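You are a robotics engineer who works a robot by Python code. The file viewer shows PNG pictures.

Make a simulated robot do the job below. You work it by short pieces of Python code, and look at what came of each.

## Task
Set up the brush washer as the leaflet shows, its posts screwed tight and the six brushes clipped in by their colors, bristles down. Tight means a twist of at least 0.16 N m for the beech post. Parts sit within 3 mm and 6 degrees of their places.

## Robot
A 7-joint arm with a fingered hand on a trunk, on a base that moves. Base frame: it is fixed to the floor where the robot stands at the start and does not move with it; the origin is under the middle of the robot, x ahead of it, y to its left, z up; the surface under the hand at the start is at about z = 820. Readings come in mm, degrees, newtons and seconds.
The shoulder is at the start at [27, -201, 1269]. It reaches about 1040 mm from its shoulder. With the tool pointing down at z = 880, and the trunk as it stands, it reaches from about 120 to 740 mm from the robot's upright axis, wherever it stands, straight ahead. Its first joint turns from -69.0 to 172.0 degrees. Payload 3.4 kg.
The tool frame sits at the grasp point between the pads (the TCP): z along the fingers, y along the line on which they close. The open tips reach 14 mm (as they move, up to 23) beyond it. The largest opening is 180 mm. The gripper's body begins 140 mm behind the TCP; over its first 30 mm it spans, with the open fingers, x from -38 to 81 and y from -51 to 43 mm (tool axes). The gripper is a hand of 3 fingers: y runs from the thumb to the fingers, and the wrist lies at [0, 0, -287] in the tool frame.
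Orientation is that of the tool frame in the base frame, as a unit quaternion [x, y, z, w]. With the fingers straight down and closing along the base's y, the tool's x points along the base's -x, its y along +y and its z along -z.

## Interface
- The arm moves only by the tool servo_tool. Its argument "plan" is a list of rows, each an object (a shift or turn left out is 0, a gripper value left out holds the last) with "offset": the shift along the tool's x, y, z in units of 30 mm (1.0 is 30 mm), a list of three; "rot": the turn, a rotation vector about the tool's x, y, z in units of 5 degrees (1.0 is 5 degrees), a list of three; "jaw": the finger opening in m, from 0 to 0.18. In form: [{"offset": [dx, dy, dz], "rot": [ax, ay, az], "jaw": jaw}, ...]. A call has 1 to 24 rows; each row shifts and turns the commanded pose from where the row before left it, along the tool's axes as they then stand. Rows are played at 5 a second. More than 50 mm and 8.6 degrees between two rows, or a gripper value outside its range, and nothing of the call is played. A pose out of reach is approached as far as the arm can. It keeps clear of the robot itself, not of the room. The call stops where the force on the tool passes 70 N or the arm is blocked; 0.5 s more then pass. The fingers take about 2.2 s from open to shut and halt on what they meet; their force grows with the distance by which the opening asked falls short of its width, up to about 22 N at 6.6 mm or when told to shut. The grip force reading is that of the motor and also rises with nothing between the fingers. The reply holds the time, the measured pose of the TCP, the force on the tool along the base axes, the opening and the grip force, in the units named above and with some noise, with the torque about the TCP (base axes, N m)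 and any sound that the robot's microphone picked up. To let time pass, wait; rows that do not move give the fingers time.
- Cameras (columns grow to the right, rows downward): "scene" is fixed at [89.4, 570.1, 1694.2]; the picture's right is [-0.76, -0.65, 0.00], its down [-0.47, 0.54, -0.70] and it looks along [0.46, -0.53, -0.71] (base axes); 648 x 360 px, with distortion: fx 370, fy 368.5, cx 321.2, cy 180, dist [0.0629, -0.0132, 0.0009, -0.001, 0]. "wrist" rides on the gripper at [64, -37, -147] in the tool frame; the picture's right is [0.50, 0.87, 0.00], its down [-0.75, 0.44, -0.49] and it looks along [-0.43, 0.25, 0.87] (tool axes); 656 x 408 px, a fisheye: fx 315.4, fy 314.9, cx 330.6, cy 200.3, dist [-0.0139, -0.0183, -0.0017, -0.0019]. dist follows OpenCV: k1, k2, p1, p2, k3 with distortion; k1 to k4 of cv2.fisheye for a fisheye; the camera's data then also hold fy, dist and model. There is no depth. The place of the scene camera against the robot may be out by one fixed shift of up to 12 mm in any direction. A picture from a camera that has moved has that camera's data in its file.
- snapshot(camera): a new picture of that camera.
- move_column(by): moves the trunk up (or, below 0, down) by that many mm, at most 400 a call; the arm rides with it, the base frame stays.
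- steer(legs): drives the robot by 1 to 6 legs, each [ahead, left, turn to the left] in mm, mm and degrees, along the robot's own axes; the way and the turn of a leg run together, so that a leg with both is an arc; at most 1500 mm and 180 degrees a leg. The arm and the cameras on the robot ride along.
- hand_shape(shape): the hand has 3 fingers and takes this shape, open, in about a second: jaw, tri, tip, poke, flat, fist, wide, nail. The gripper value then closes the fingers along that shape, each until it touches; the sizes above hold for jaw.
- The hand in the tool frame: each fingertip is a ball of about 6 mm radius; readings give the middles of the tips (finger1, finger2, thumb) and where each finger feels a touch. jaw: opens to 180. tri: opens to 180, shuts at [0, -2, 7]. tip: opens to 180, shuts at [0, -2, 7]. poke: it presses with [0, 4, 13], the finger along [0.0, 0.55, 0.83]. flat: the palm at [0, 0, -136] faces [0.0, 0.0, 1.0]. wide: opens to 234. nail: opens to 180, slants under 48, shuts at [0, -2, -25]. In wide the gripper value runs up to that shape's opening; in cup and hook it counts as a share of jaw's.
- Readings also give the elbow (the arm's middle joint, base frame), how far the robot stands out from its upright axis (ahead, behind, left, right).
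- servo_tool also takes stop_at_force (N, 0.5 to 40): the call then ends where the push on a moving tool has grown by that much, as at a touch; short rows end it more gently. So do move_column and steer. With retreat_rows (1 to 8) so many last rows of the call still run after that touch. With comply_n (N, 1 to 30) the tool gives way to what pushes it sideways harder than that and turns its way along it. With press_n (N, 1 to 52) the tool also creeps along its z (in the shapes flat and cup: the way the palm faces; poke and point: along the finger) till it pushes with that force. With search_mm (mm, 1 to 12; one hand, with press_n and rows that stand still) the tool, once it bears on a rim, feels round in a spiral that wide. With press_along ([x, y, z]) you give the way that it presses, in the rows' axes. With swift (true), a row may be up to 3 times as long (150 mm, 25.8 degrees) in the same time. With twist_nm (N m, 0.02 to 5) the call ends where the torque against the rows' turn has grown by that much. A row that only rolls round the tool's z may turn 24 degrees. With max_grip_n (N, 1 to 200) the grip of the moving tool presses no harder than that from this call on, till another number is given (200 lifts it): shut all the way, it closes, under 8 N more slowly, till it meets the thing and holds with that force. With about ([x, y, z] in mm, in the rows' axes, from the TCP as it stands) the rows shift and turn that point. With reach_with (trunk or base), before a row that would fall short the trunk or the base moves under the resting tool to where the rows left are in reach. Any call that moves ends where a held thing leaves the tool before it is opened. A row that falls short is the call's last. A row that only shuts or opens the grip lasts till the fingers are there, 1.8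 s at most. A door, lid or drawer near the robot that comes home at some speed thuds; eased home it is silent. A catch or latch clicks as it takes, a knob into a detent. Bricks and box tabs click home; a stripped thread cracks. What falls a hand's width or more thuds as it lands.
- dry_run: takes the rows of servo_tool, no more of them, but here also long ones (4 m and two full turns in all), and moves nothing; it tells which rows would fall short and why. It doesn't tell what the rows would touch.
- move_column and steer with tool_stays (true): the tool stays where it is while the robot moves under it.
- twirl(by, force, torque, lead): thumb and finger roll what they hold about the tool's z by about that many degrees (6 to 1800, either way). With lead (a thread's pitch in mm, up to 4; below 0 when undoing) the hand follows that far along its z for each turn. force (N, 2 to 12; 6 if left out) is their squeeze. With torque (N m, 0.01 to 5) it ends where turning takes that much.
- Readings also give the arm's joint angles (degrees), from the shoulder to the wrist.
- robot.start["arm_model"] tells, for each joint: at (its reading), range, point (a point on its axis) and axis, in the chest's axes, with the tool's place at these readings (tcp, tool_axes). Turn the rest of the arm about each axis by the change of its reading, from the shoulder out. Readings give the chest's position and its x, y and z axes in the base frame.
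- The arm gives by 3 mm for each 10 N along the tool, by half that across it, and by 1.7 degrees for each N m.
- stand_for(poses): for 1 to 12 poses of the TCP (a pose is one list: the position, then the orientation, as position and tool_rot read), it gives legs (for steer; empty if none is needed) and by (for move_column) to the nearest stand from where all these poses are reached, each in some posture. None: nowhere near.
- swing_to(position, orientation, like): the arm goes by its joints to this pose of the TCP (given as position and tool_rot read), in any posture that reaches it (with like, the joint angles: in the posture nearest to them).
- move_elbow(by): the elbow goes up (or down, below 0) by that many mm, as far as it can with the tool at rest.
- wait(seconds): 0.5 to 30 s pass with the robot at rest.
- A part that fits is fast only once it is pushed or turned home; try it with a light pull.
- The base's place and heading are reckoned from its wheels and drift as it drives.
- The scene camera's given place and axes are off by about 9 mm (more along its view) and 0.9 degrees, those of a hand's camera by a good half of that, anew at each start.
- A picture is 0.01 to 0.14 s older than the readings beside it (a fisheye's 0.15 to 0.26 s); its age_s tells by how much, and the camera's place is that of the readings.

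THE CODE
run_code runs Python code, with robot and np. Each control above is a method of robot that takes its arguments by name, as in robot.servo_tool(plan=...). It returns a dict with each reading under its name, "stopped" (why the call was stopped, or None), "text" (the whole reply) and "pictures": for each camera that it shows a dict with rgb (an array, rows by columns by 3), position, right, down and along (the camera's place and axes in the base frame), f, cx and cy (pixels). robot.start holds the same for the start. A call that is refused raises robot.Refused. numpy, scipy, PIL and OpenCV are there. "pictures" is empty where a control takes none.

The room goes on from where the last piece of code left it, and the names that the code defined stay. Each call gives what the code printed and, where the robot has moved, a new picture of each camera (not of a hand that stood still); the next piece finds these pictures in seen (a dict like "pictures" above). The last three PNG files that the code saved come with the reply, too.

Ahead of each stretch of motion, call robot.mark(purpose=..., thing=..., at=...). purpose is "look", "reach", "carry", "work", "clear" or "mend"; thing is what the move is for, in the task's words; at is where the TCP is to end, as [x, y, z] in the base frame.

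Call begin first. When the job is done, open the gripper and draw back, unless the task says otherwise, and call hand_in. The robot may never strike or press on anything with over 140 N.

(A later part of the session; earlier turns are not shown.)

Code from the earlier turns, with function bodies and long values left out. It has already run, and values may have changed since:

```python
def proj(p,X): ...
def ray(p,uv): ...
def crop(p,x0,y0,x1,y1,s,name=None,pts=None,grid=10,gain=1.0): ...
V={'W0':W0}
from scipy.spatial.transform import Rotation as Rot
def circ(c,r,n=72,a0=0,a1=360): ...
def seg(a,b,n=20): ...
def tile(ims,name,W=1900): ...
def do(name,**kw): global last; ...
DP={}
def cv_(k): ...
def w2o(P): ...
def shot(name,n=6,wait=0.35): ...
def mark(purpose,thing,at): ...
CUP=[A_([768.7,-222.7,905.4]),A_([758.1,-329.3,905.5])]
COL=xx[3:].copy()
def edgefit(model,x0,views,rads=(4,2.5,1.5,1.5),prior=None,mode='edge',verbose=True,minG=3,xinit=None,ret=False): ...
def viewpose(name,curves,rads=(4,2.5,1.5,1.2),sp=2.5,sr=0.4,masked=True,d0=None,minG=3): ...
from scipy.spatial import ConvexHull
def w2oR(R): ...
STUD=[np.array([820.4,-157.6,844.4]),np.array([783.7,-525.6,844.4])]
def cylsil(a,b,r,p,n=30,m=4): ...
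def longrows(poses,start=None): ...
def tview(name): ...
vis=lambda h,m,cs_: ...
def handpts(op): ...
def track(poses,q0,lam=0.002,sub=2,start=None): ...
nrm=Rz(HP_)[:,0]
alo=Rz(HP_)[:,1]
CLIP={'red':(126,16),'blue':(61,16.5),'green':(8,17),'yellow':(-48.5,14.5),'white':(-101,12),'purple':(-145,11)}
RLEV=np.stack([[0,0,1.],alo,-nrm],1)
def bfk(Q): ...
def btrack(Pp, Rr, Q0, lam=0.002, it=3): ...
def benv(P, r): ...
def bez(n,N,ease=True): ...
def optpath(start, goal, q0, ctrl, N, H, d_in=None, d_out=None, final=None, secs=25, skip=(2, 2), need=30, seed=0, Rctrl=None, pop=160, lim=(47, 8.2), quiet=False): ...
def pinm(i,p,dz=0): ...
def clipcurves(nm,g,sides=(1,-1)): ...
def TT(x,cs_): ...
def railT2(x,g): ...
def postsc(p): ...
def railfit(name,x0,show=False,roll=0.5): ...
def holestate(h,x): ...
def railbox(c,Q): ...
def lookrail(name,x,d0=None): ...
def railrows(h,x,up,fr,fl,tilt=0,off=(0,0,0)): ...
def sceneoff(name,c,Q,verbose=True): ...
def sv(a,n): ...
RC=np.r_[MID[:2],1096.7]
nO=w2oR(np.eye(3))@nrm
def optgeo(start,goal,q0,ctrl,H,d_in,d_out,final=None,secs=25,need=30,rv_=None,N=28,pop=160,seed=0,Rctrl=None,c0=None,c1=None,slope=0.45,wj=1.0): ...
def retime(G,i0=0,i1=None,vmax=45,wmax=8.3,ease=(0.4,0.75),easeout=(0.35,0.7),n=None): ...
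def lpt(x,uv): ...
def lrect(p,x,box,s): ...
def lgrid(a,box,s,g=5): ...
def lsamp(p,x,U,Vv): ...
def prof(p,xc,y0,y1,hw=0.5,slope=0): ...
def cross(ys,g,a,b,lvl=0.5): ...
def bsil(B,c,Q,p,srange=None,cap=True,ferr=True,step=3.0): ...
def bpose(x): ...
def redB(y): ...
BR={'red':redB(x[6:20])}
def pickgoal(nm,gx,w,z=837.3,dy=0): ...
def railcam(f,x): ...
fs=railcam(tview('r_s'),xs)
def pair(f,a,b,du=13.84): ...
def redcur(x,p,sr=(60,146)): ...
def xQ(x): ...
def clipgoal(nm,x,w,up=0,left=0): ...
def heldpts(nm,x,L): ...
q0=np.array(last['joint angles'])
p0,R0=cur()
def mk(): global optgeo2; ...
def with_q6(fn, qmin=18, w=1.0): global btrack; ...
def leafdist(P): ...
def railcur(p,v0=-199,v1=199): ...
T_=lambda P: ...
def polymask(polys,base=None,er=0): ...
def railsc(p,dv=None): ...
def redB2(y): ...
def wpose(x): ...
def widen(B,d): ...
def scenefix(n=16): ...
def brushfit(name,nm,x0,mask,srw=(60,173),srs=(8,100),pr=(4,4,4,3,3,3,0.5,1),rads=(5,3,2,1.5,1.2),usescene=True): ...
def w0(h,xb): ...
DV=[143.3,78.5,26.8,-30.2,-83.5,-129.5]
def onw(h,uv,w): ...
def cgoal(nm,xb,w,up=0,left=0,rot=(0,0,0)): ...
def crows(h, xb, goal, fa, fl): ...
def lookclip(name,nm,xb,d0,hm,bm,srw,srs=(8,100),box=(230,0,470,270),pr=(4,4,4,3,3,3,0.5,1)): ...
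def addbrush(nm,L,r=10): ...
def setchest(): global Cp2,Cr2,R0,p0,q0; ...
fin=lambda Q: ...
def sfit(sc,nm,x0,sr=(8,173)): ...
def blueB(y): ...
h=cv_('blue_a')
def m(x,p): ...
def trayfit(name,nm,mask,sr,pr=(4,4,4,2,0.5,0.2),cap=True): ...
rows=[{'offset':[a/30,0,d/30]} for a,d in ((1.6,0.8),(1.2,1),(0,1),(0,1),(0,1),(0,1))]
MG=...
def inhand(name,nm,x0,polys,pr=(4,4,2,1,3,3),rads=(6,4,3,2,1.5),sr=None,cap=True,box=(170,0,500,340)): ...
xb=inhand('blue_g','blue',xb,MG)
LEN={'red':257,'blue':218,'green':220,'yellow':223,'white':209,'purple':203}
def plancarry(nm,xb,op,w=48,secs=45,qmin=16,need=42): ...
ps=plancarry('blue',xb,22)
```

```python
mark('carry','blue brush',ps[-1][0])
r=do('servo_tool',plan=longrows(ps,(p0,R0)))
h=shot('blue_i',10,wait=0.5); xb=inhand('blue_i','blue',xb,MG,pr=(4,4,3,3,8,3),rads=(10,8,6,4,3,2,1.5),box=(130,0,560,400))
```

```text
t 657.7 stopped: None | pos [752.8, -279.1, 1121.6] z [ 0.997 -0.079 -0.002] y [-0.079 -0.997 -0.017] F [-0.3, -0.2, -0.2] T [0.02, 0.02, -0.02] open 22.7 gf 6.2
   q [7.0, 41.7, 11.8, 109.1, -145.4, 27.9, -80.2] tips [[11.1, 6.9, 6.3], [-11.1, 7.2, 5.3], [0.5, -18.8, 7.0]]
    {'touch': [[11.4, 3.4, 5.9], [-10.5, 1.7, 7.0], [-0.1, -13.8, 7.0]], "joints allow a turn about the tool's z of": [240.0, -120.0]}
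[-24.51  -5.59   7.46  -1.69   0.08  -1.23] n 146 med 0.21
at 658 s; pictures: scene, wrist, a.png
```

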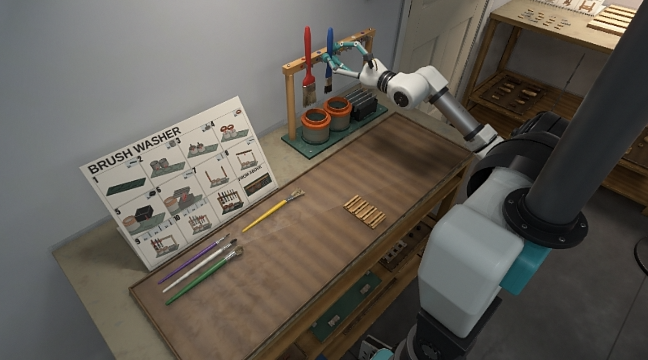

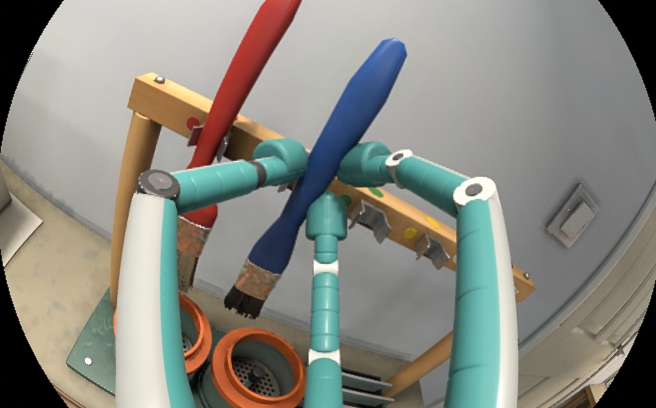

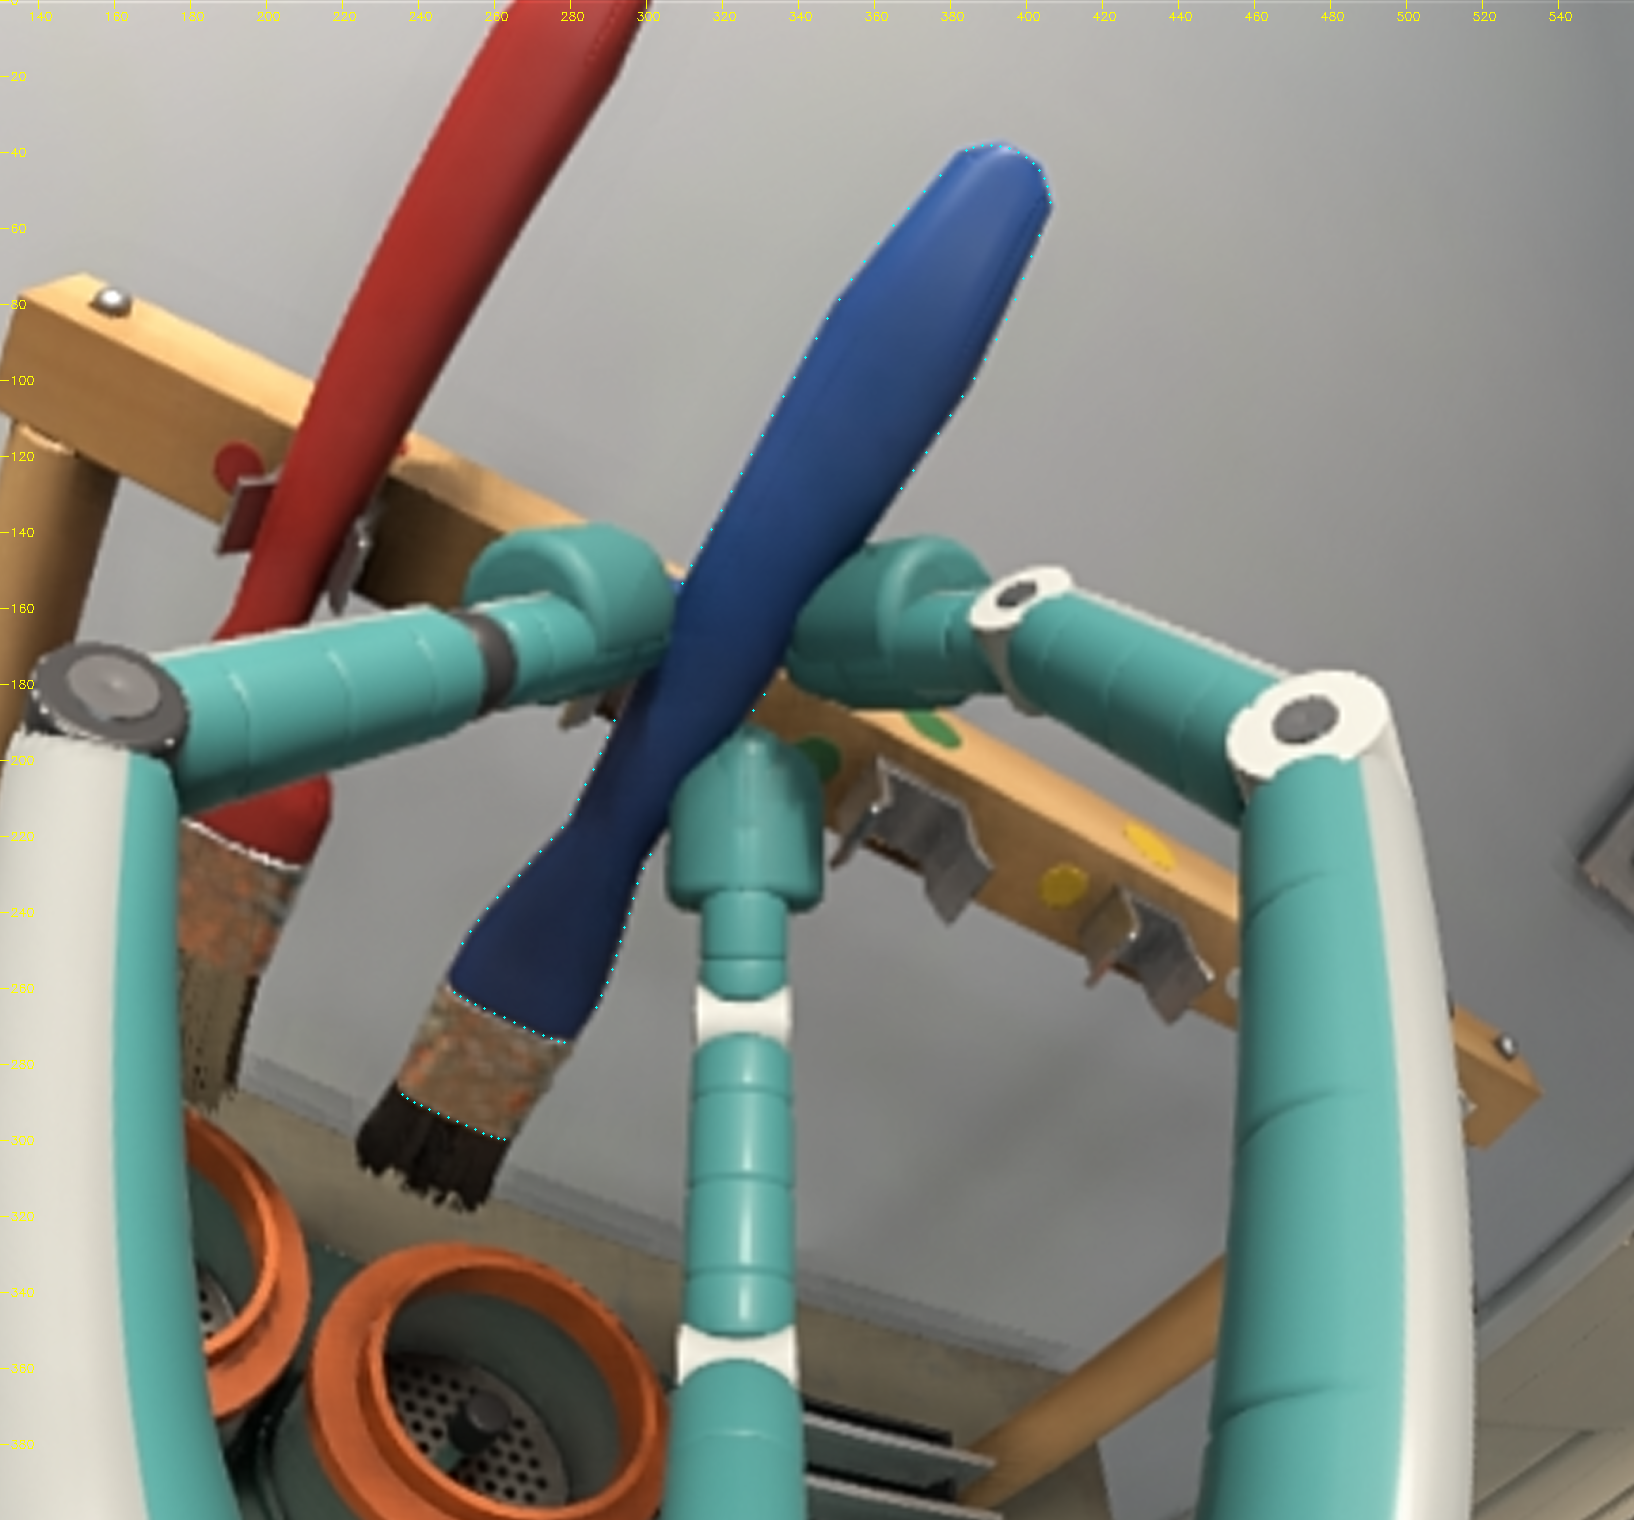

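```python
def bmask(h,nm,c,Q,pad=3):
    L=LEN[nm]; B=BR[nm]; s=np.r_[np.arange(0,L,8),L]; b=np.interp(s,np.r_[B['s'],L],np.r_[B['b'],max(B['b'][-1],B.get('tipw',0))+3]); polys=[]
    for i in range(len(s)-1):
        P=np.array([[B['a']-s[j],y*b[j],z*max(B['c'])] for j in (i,i+1) for y in (-1.1,1.1) for z in (-1,1)]); uv=proj(h,c+P@Q.T); m_=uv.mean(0); uv=uv+(uv-m_)/np.linalg.norm(uv-m_,axis=1)[:,None]*pad
        polys.append(np.round(uv[ConvexHull(uv).vertices]).astype(int).tolist())
    return polys
HUNG={'red':np.array([-10,125,21.5,-1,-2.5,1.5])}
def railsc(p,dv=None):
    dv=DV if dv is None else dv; cu=p['position'][2]-RC[2]; cv=(p['position']-RC)@alo
    out=[T_(seg((12,-199,-12 if cu>14 else 12),(12,199,-12 if cu>14 else 12),120)),T_(seg((-12,-199,12),(-12,199,12),120))]
    if cu>25: out+=[T_(seg((12,-199,12),(12,199,12),80))]+[T_(seg((12,s*199.5,-10),(12,s*199.5,10),6)) for s in (1,-1)]
    out+=[T_(seg((-10,s*199.5,12),(10,s*199.5,12),8)) for s in (1,-1)]+[T_(circ((0,0,0),4.85,20)+[0,v,12.2]) for v in dv if abs(v-cv)<110]
    for i in (0,1):
        c=np.r_[STUD[i][:2],1084.7]; out+=cylsil(c-[0,0,200],c-[0,0,8],12.95,p,50,6)
    out+=[circ((*CUP[i][:2],921.5),COL[1],60) for i in (0,1)]
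    return out
def lookclip(name,nm,xb,d0,hm,srw,srs=(8,70),box=(130,0,560,400),pr=(4,4,4,3,3,3,0.5,1),take=True,rads=(8,6,4,3,2,1.5,1.2),hint=True):
    if take: shot(name,10,wait=0.4)
    if d0 is not None: DP[name]=np.array(d0)
    h=cv_(name); t,R=h['T']; polys=bmask(h,nm,t+R@xb[:3],R@xQ(xb))
    for k,x in HUNG.items():
        if k!=nm: polys+=bmask(h,k,*wpose(x),pad=5)
    V[name]['mask']=polymask(hm+polys)
    h=viewpose(name,railsc,rads=rads,sp=4,sr=0.6,minG=5,d0=d0)
    h,sc,xw,xb,m=brushfit(name,nm,w0(h,xb),polymask(hm,er=1),srw=srw,srs=srs,pr=pr); uv=proj(sc,wpose(xw)[0])[0].round()
    tile([crop(h,*box,3.0,pts=np.vstack([vis(h,h['mask'],m(xw,h)),vis(h,V[name]['mask'],railsc(h))]),grid=20),crop(sc,uv[0]-25,max(0,uv[1]-50),uv[0]+25,uv[1]+45,12,pts=proj(sc,np.vstack(m(xw,sc))))],'a.png')
    return h,xw,xb
h,xw,xb=lookclip('blue_i','blue',xb,DP['red_s'],MG,(8,152),take=False)
hk=cv_('red_k'); hj=cv_('red_i')
tile([crop(hk,440,95,520,165,11,gain=1.3),crop(hj,420,85,500,155,11,gain=1.3),crop(fs,225,240,300,310,11,gain=1.3),crop(h,335,180,465,280,7,gain=1.3)],'b.png')
```

```text
blue_i pose corr [-0.66 -2.56 -3.03 -0.09 -0.   -0.09]
scene shift [ 0.49 -1.39]
clip point: up -2.0 left -3.5 w 46.5 | roll -0.9, top toward me -0.7, top to the right -0.4 | widths [-0.   1.2] 
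 in hand [-24.4  -5.6   8.1  -1.7  -0.7  -1.2]
at 658 s; pictures: a.png, b.png
```

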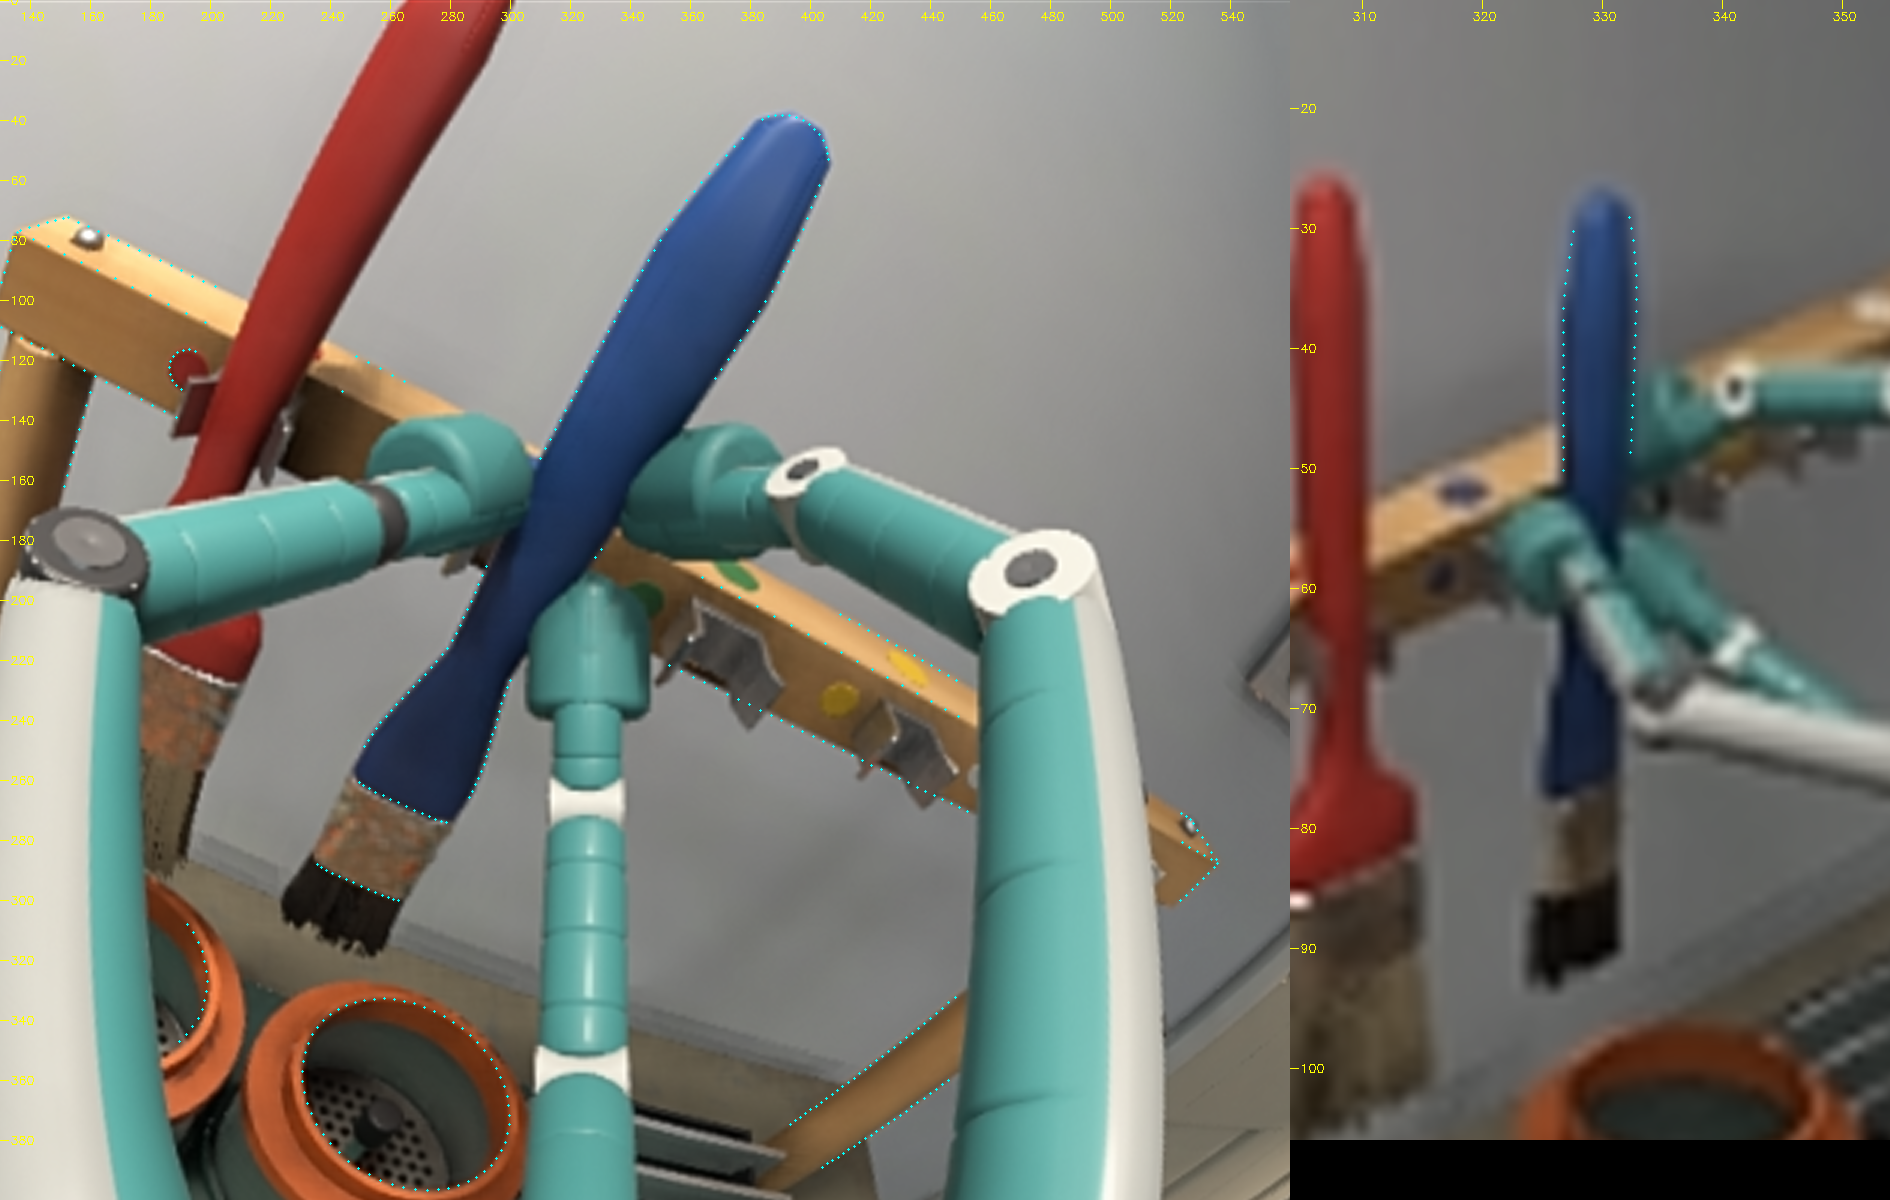

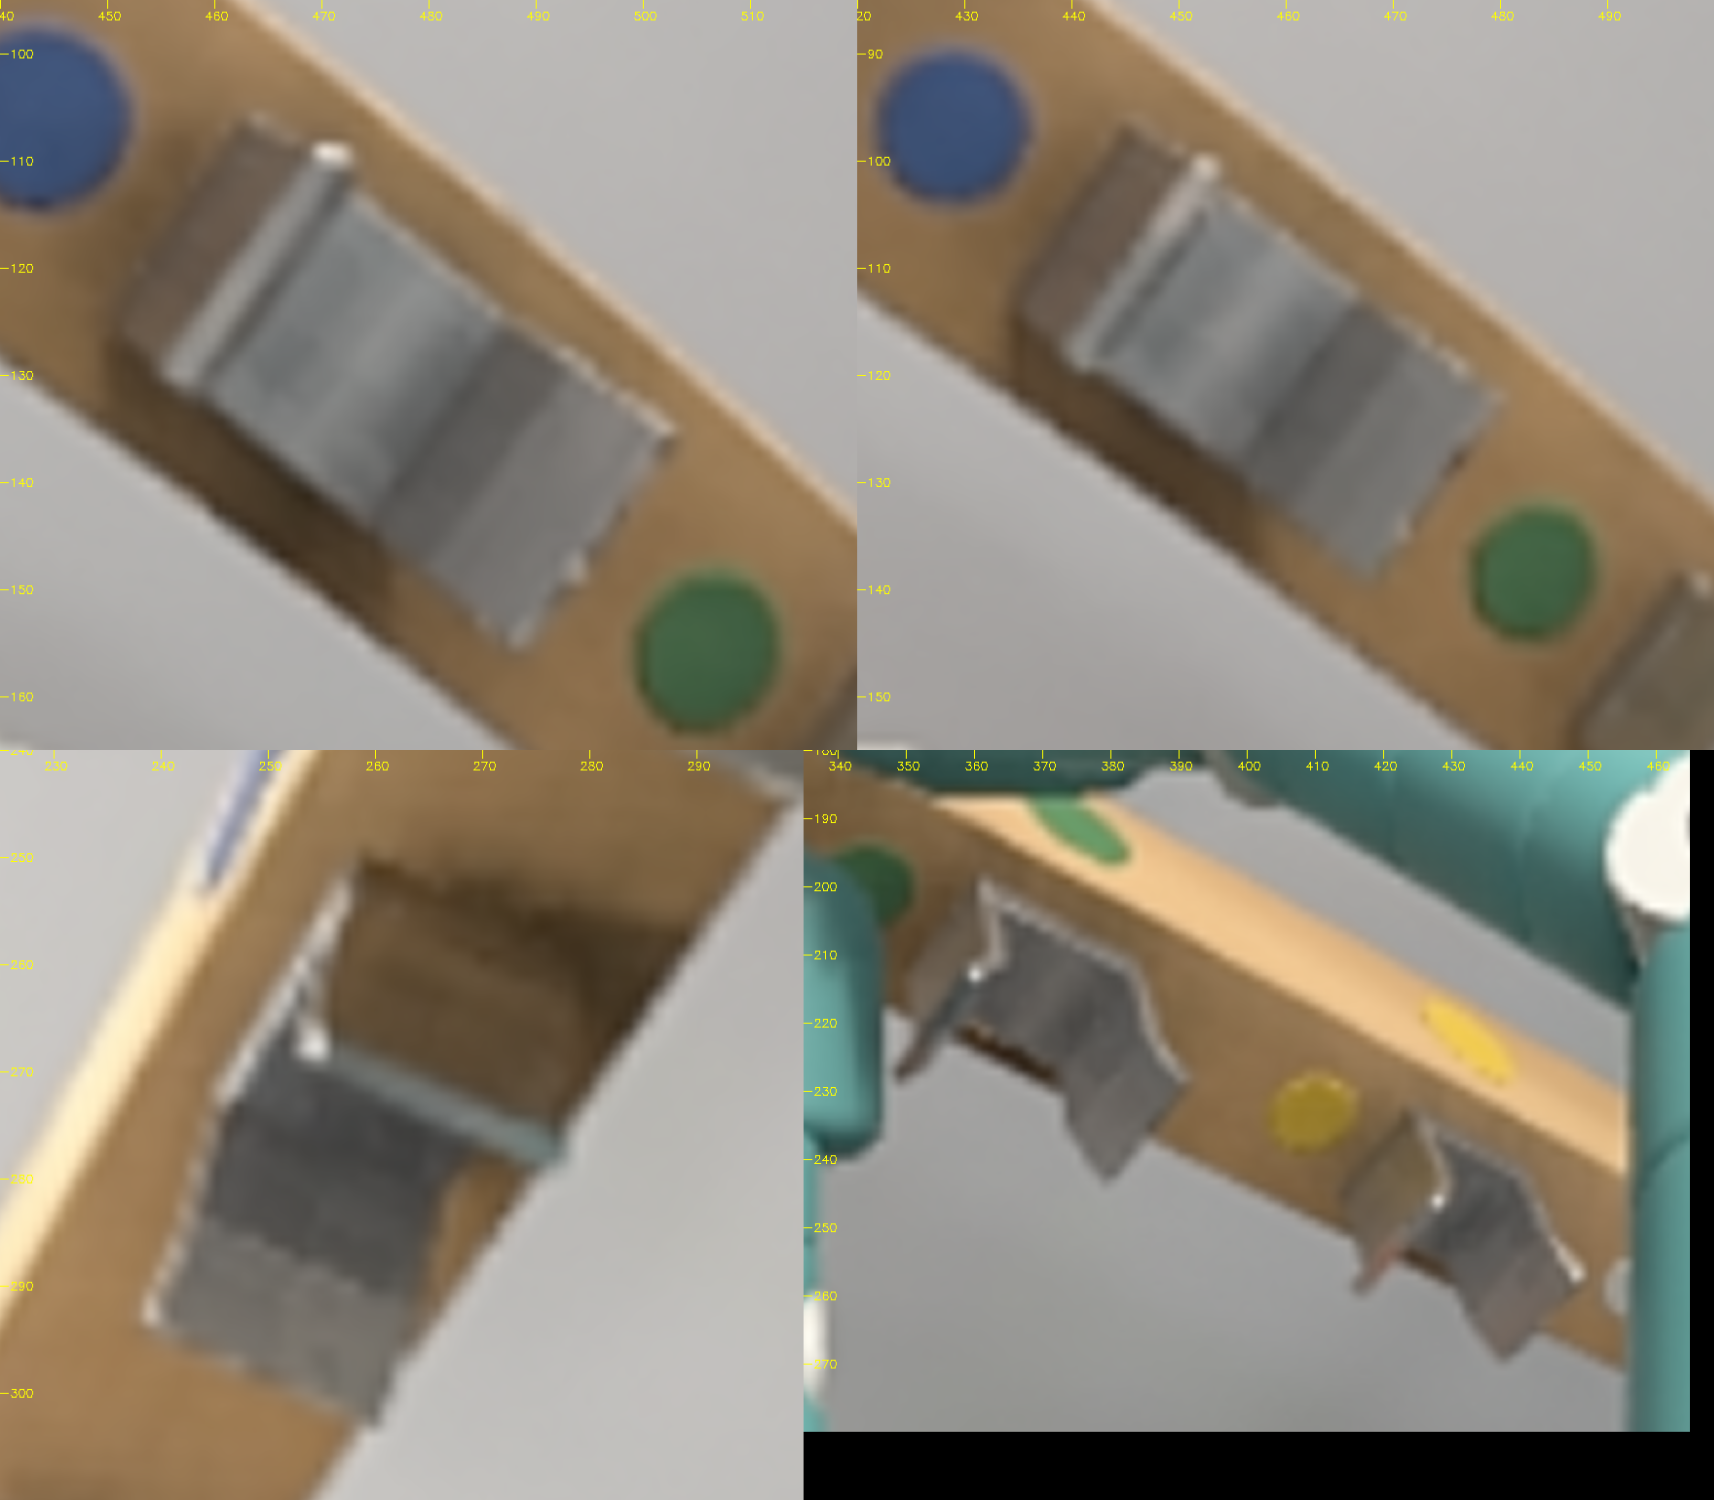

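```python
def torail(p):
    g=dict(p); g['position']=(np.array(p['position'])-RC)@RLEV
    for k in ('right','down','along'): g[k]=np.array(p[k])@RLEV
    return g
def tri(obs):
    A=np.zeros((3,3)); b=np.zeros(3)
    for f,uv in obs:
        r=ray(f,[uv])[0]; M=np.eye(3)-np.outer(r,r); A+=M; b+=M@f['position']
    return np.linalg.solve(A,b).round(1)
fk=torail(hk); fb=torail(h)
print('blue L top',tri([(fk,(470.7,109.3)),(fs,(239,292.3))]),'L bot',tri([(fk,(456,130)),(fs,(260.5,302.3))]),'R top',tri([(fk,(502.3,135.3)),(fs,(254.3,268))]),'R bot',tri([(fk,(487.7,155.3)),(fs,(277.3,277.7))]))
print('green L',tri([(fb,(360.2,212.7)),(fs,(276.3,233))]),'R',tri([(fb,(390.8,228)),(fs,(301,192.5))]))
print('yellow L',tri([(fb,(428,246)),(fs,(340.5,131))]),'R',tri([(fb,(448.4,256.5)),(fs,(371,84.5))]))
def onu(f,uv,u): r=ray(f,[uv])[0]; return (f['position']+r*(u-f['position'][0])/r[0]).round(1)
print('top dots',onu(fb,(375.3,191.3),12.2),onu(fb,(432.3,222.3),12.2))
```

```text
blue L top [ 6.8 72.  31.1] L bot [-6.9 72.4 31.3] R top [ 6.7 48.8 32. ] R bot [-7.  48.9 31.4]
green L [ 7.9 20.2 35.3] R [ 7.7 -3.9 34.3]
yellow L [  7.8 -36.4  33.6] R [  7. -59.  31.]
top dots [12.2  6.9  0. ] [ 12.2 -48.7  -0.8]
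at 658 s; pictures: none, as the robot has not moved
```

```python
CLIP['blue']=(60.5,16); CLIP['green']=(8.4,17.5); CLIP['yellow']=(-47.7,14.6)
g=cgoal('blue',xb,30,up=0.7,rot=(0,1.2,0))
mark('carry','blue brush',w2o(g[0]))
r=do('servo_tool',plan=crows(h,xb,g,[.1,.22,.3,.24,.14],[.5,.4,.1,0,0]))
h,xw,xb=lookclip('blue_j','blue',xb,DP['blue_i'],MG,(8,152))
```

```text
advance 16.5 left 3.0 up 2.7 turn [0.9 1.9 0.4]
t 659.3 stopped: None | pos [765.5, -277.4, 1125.1] z [ 0.997 -0.065  0.035] y [-0.065 -0.998 -0.024] F [-1.3, -0.3, 0.3] T [0.02, 0.05, 0.01] open 23.0 gf 6.3
   q [9.0, 42.1, 9.2, 106.0, -144.3, 23.8, -80.8] tips [[11.1, 6.9, 6.3], [-11.1, 7.2, 5.3], [0.5, -18.8, 7.0]]
    {'touch': [[10.8, 1.9, 5.7], [-12.4, 4.1, 6.5], [0.0, -14.0, 6.7]], "joints allow a turn about the tool's z of": [250.0, -120.0]}
blue_j pose corr [ 0.63 -2.35 -2.2  -0.09 -0.07 -0.03]
scene shift [ 0.5  -1.56]
clip point: up 2.3 left 1.1 w 32.6 | roll -1.1, top toward me 0.8, top to the right -0.0 | widths [-0.   1.2] 
 in hand [-24.2  -5.7   7.5  -2.9  -1.2  -1.3]
at 660 s; pictures: scene, wrist, a.png
```

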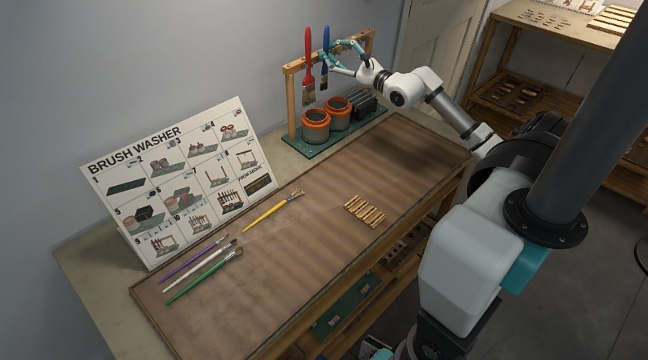

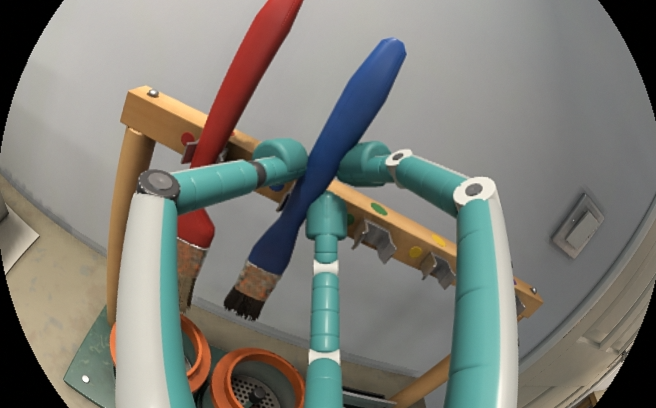

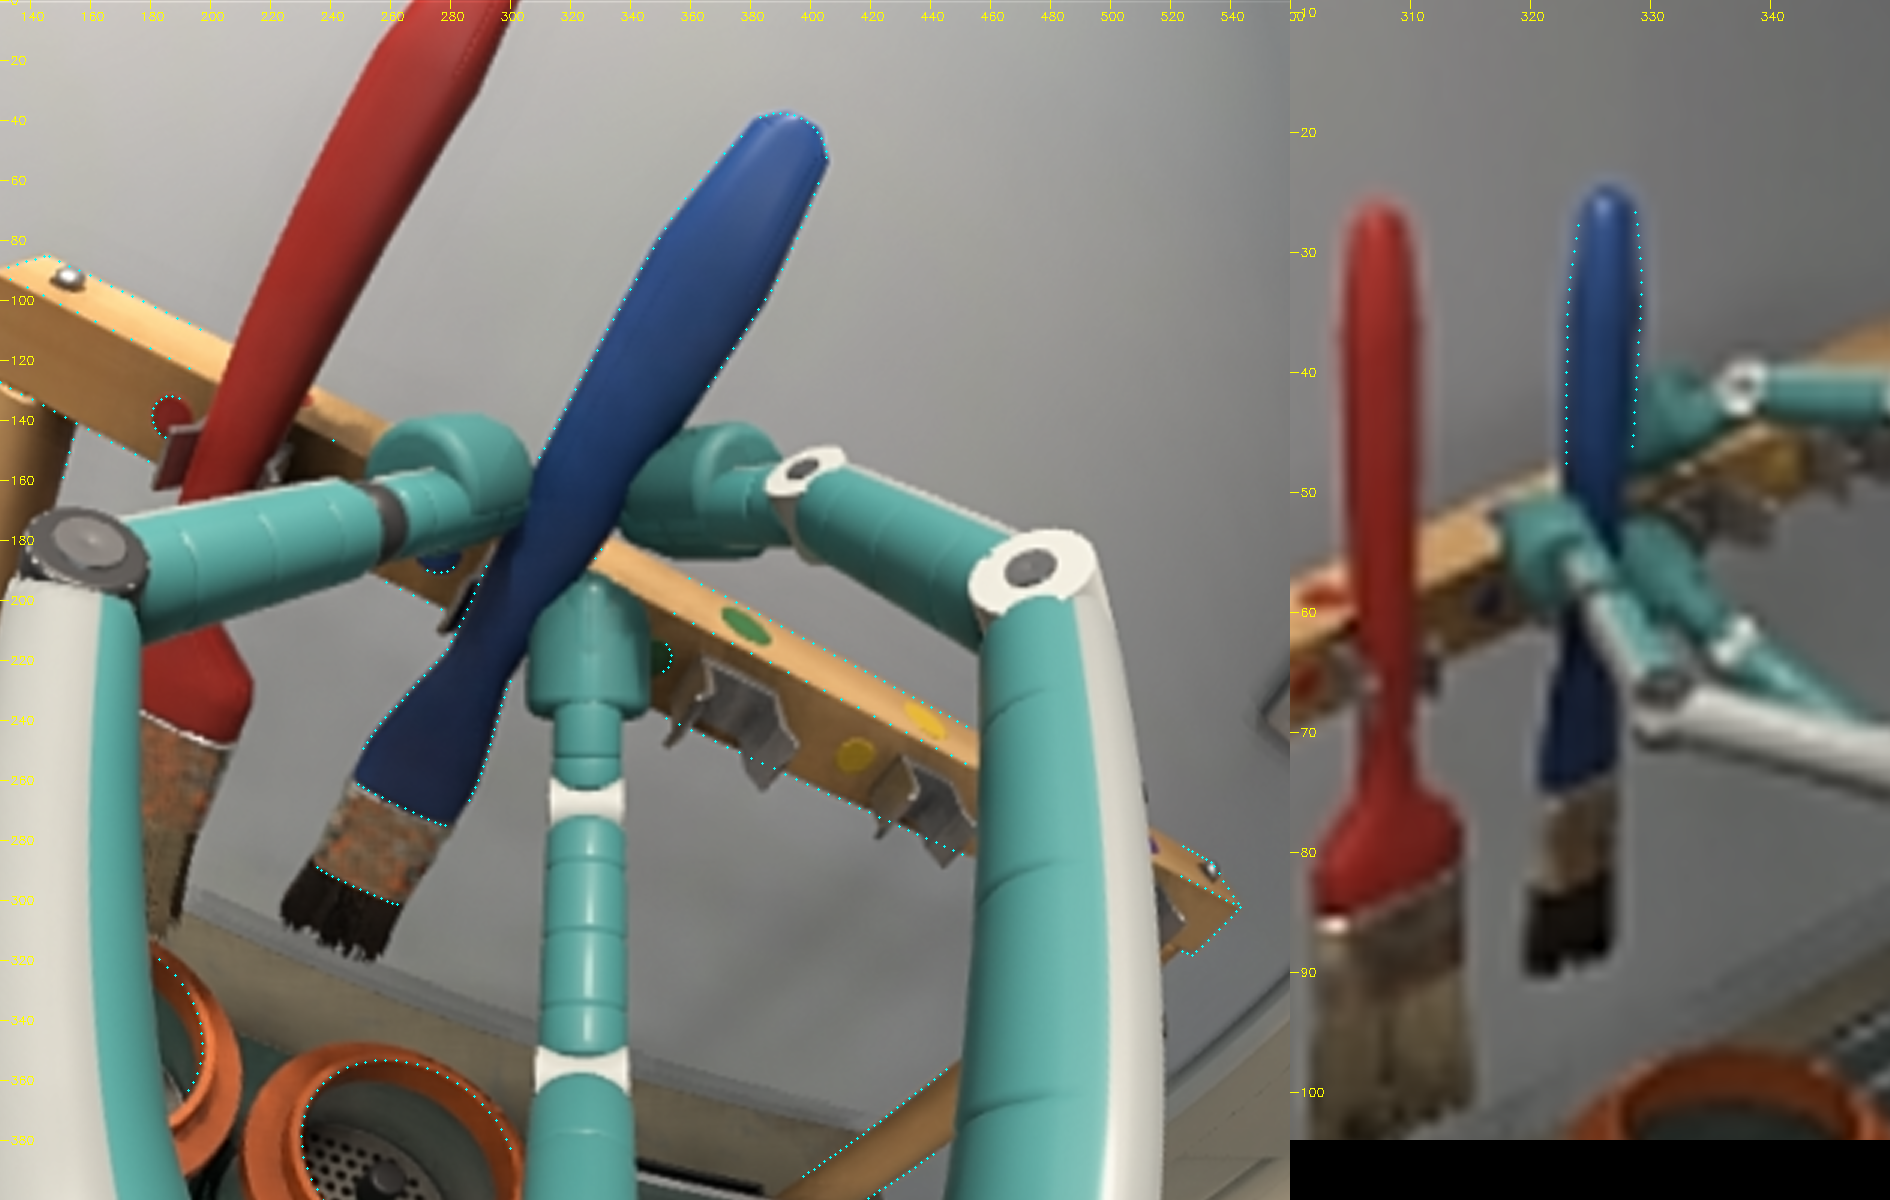

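```python
g=cgoal('blue',xb,19,up=0.5,rot=(0,1.0,0))
mark('work','blue brush',w2o(g[0]))
fa=np.array([2,3,3,2.3,1.5,1,0.8]); fa/=fa.sum()
r=do('servo_tool',plan=crows(h,xb,g,fa,[.6,.4,0,0,0,0,0])+[{}]*2,stop_at_force=4)
h,xw,xb=lookclip('blue_k','blue',xb,DP['blue_j'],MG,(8,152))
```

```text
advance 13.6 left -1.1 up -1.8 turn [1.1 0.2 0.1]
t 660.7 stopped: stopped in row 3: the force on the tool changed by as much as was asked; the commanded pose now lies on the row's line, as far along as the tool got | pos [767.3, -278.2, 1124.1] z [ 0.998 -0.051  0.032] y [-0.051 -0.998 -0.023] F [-3.0, 2.1, -0.1] T [0.09, 0.05, 0.0] open 21.4 gf 6.7
   q [9.0, 43.4, 8.5, 105.2, -142.9, 22.7, -80.9] tips [[8.9, 8.0, 6.2], [-9.6, 6.6, 4.9], [0.5, -18.8, 7.0]]
    {'touch': [[10.3, 2.9, 5.0], [-12.6, 5.1, 5.8], [-0.3, -14.6, 7.7]], "joints allow a turn about the tool's z of": [340.0, -120.0], 'stopped in row 3': "the force on the tool changed by as much as was asked; the commanded pose now lies on the row's line, as far along as the tool got"}
blue_k pose corr [-0.19 -2.43 -1.26 -0.06 -0.07 -0.13]
scene shift [ 0.45 -1.65]
clip point: up 2.6 left 0.9 w 32.8 | roll -0.7, top toward me 0.0, top to the right -0.4 | widths [-0.   1.2] 
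 in hand [-23.9  -6.4   6.5  -3.   -1.9  -1.7]
at 661 s; pictures: scene, wrist, a.png
```

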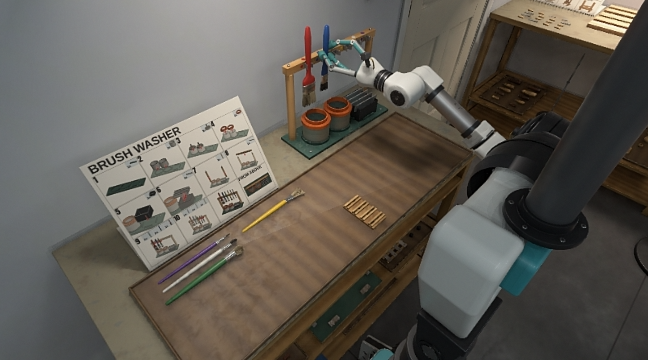

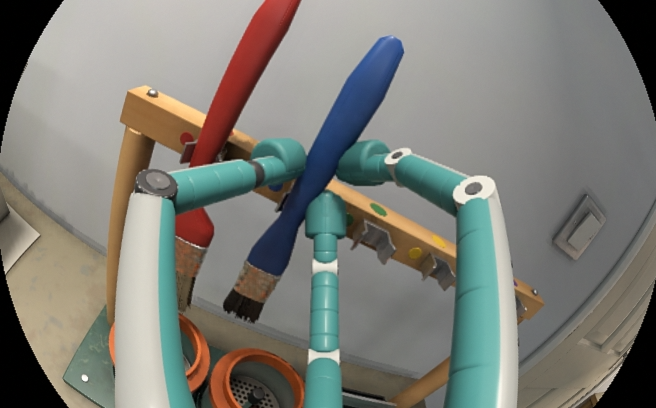

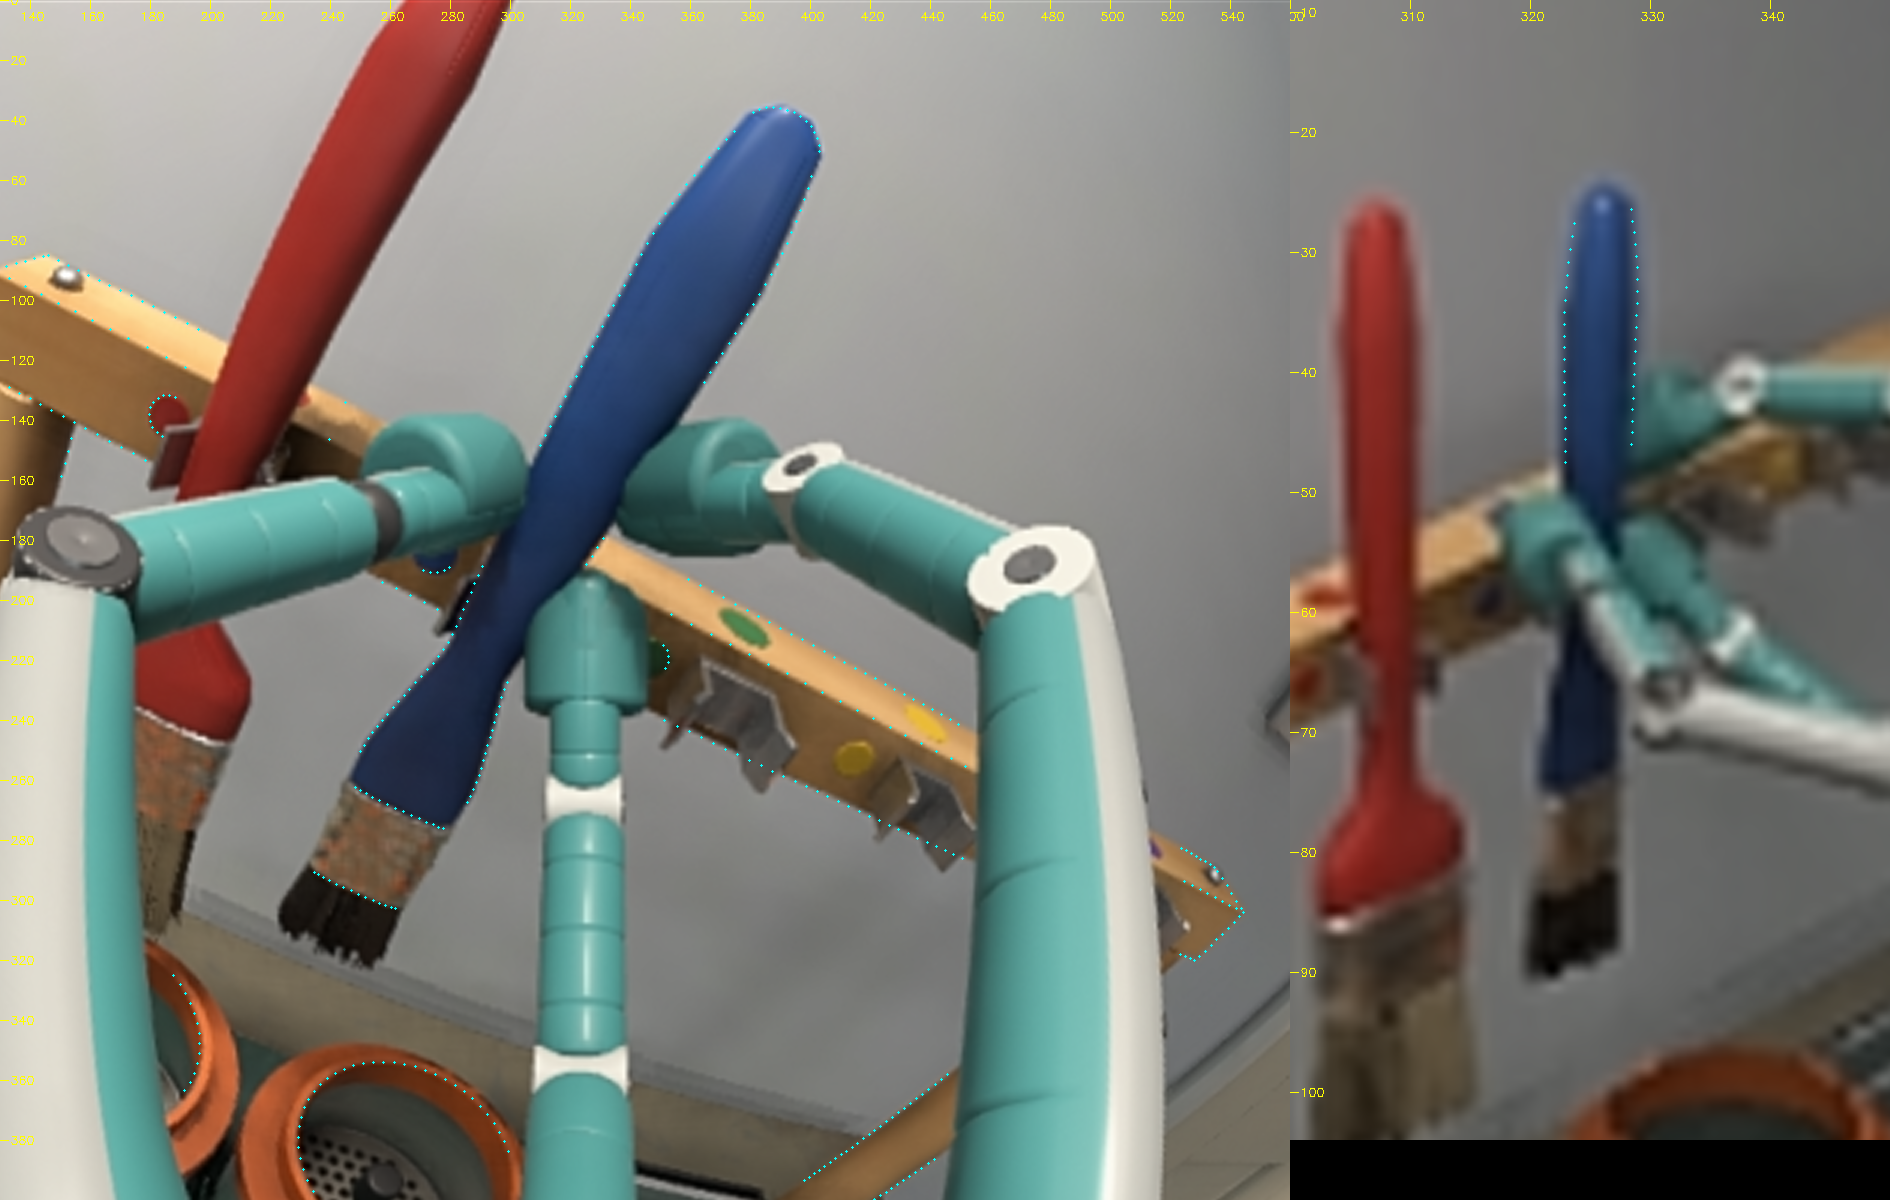

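```python
t,R=h['T']; c0=t+R@xb[:3]
g=cgoal('blue',xb,19.5,up=7.3,rot=(0,0.5,0)); Rg=g[1]; c1=g[0]+Rg@xb[:3]; d=c1-c0; da=d@nrm; dl=d-nrm*da; print(da,dl)
rv=Rot.from_matrix(R.T@Rg).as_rotvec(); ps=[]
for a,b in ((-1.2,.5),(-0.5,1),(2,1),(5,1),(8,1),(10.3,1),(12,1),(da,1)):
    Rk=R@Rot.from_rotvec(rv*b).as_matrix(); ps.append((c0+nrm*a+dl*b-Rk@xb[:3],Rk))
rows=longrows(ps,(t,R))
mark('mend','blue brush',w2o(g[0]))
r=do('servo_tool',plan=rows[:2])
r=do('servo_tool',plan=rows[2:]+[{}],stop_at_force=4)
h,xw,xb=lookclip('blue_l','blue',xb,DP['blue_k'],MG,(8,152))
```

```text
13.29407557195806 [-0.08955135 -0.90518091  4.70896552]
t 661.5 stopped: None | pos [767.3, -279.5, 1126.7] z [ 0.998 -0.039  0.046] y [-0.037 -0.999 -0.031] F [-0.5, 0.3, -0.7] T [0.0, 0.0, 0.0] open 21.6 gf 6.0
   q [8.5, 45.1, 7.9, 104.6, -140.9, 20.4, -80.8] tips [[8.3, 6.6, 4.3], [-9.6, 6.6, 4.9], [-0.5, -17.1, 7.2]]
    {'touch': [[9.1, 2.8, 5.7], [-8.6, 3.4, 5.6], [-0.3, -13.2, 7.2]], "joints allow a turn about the tool's z of": [340.0, -120.0]}
t 663.5 stopped: stopped in row 7: the force on the tool changed by as much as was asked; the commanded pose now lies on the row's line, as far along as the tool got | pos [778.0, -280.1, 1126.6] z [ 0.998 -0.036  0.045] y [-0.035 -0.999 -0.03 ] F [-1.9, 0.6, -1.5] T [-0.03, 0.09, 0.03] open 21.8 gf 6.7
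   q [10.8, 45.4, 5.9, 102.4, -140.6, 19.7, -81.1] tips [[9.0, 7.1, 6.2], [-9.6, 6.6, 4.9], [0.0, -18.7, 7.1]]
    {'touch': [[8.9, 2.9, 6.3], [-10.8, 2.1, 5.5], [0.3, -13.3, 7.2]], "joints allow a turn about the tool's z of": [350.0, -120.0], 'heard': 'snap', 'stopped in row 7': "the force on the tool changed by as much as was asked; the commanded pose now lies on the row's line, as far along as the tool got"}
blue_l pose corr [ 0.18 -2.8  -2.24 -0.15 -0.09 -0.15]
scene shift [ 0.49 -1.55]
clip point: up 3.4 left -1.1 w 23.4 | roll -0.2, top toward me -2.8, top to the right 1.1 | widths [-0.   1.5] 
 in hand [-24.7  -6.1   5.2  -3.6  -5.5  -0.5]
at 664 s; pictures: scene, wrist, a.png
```

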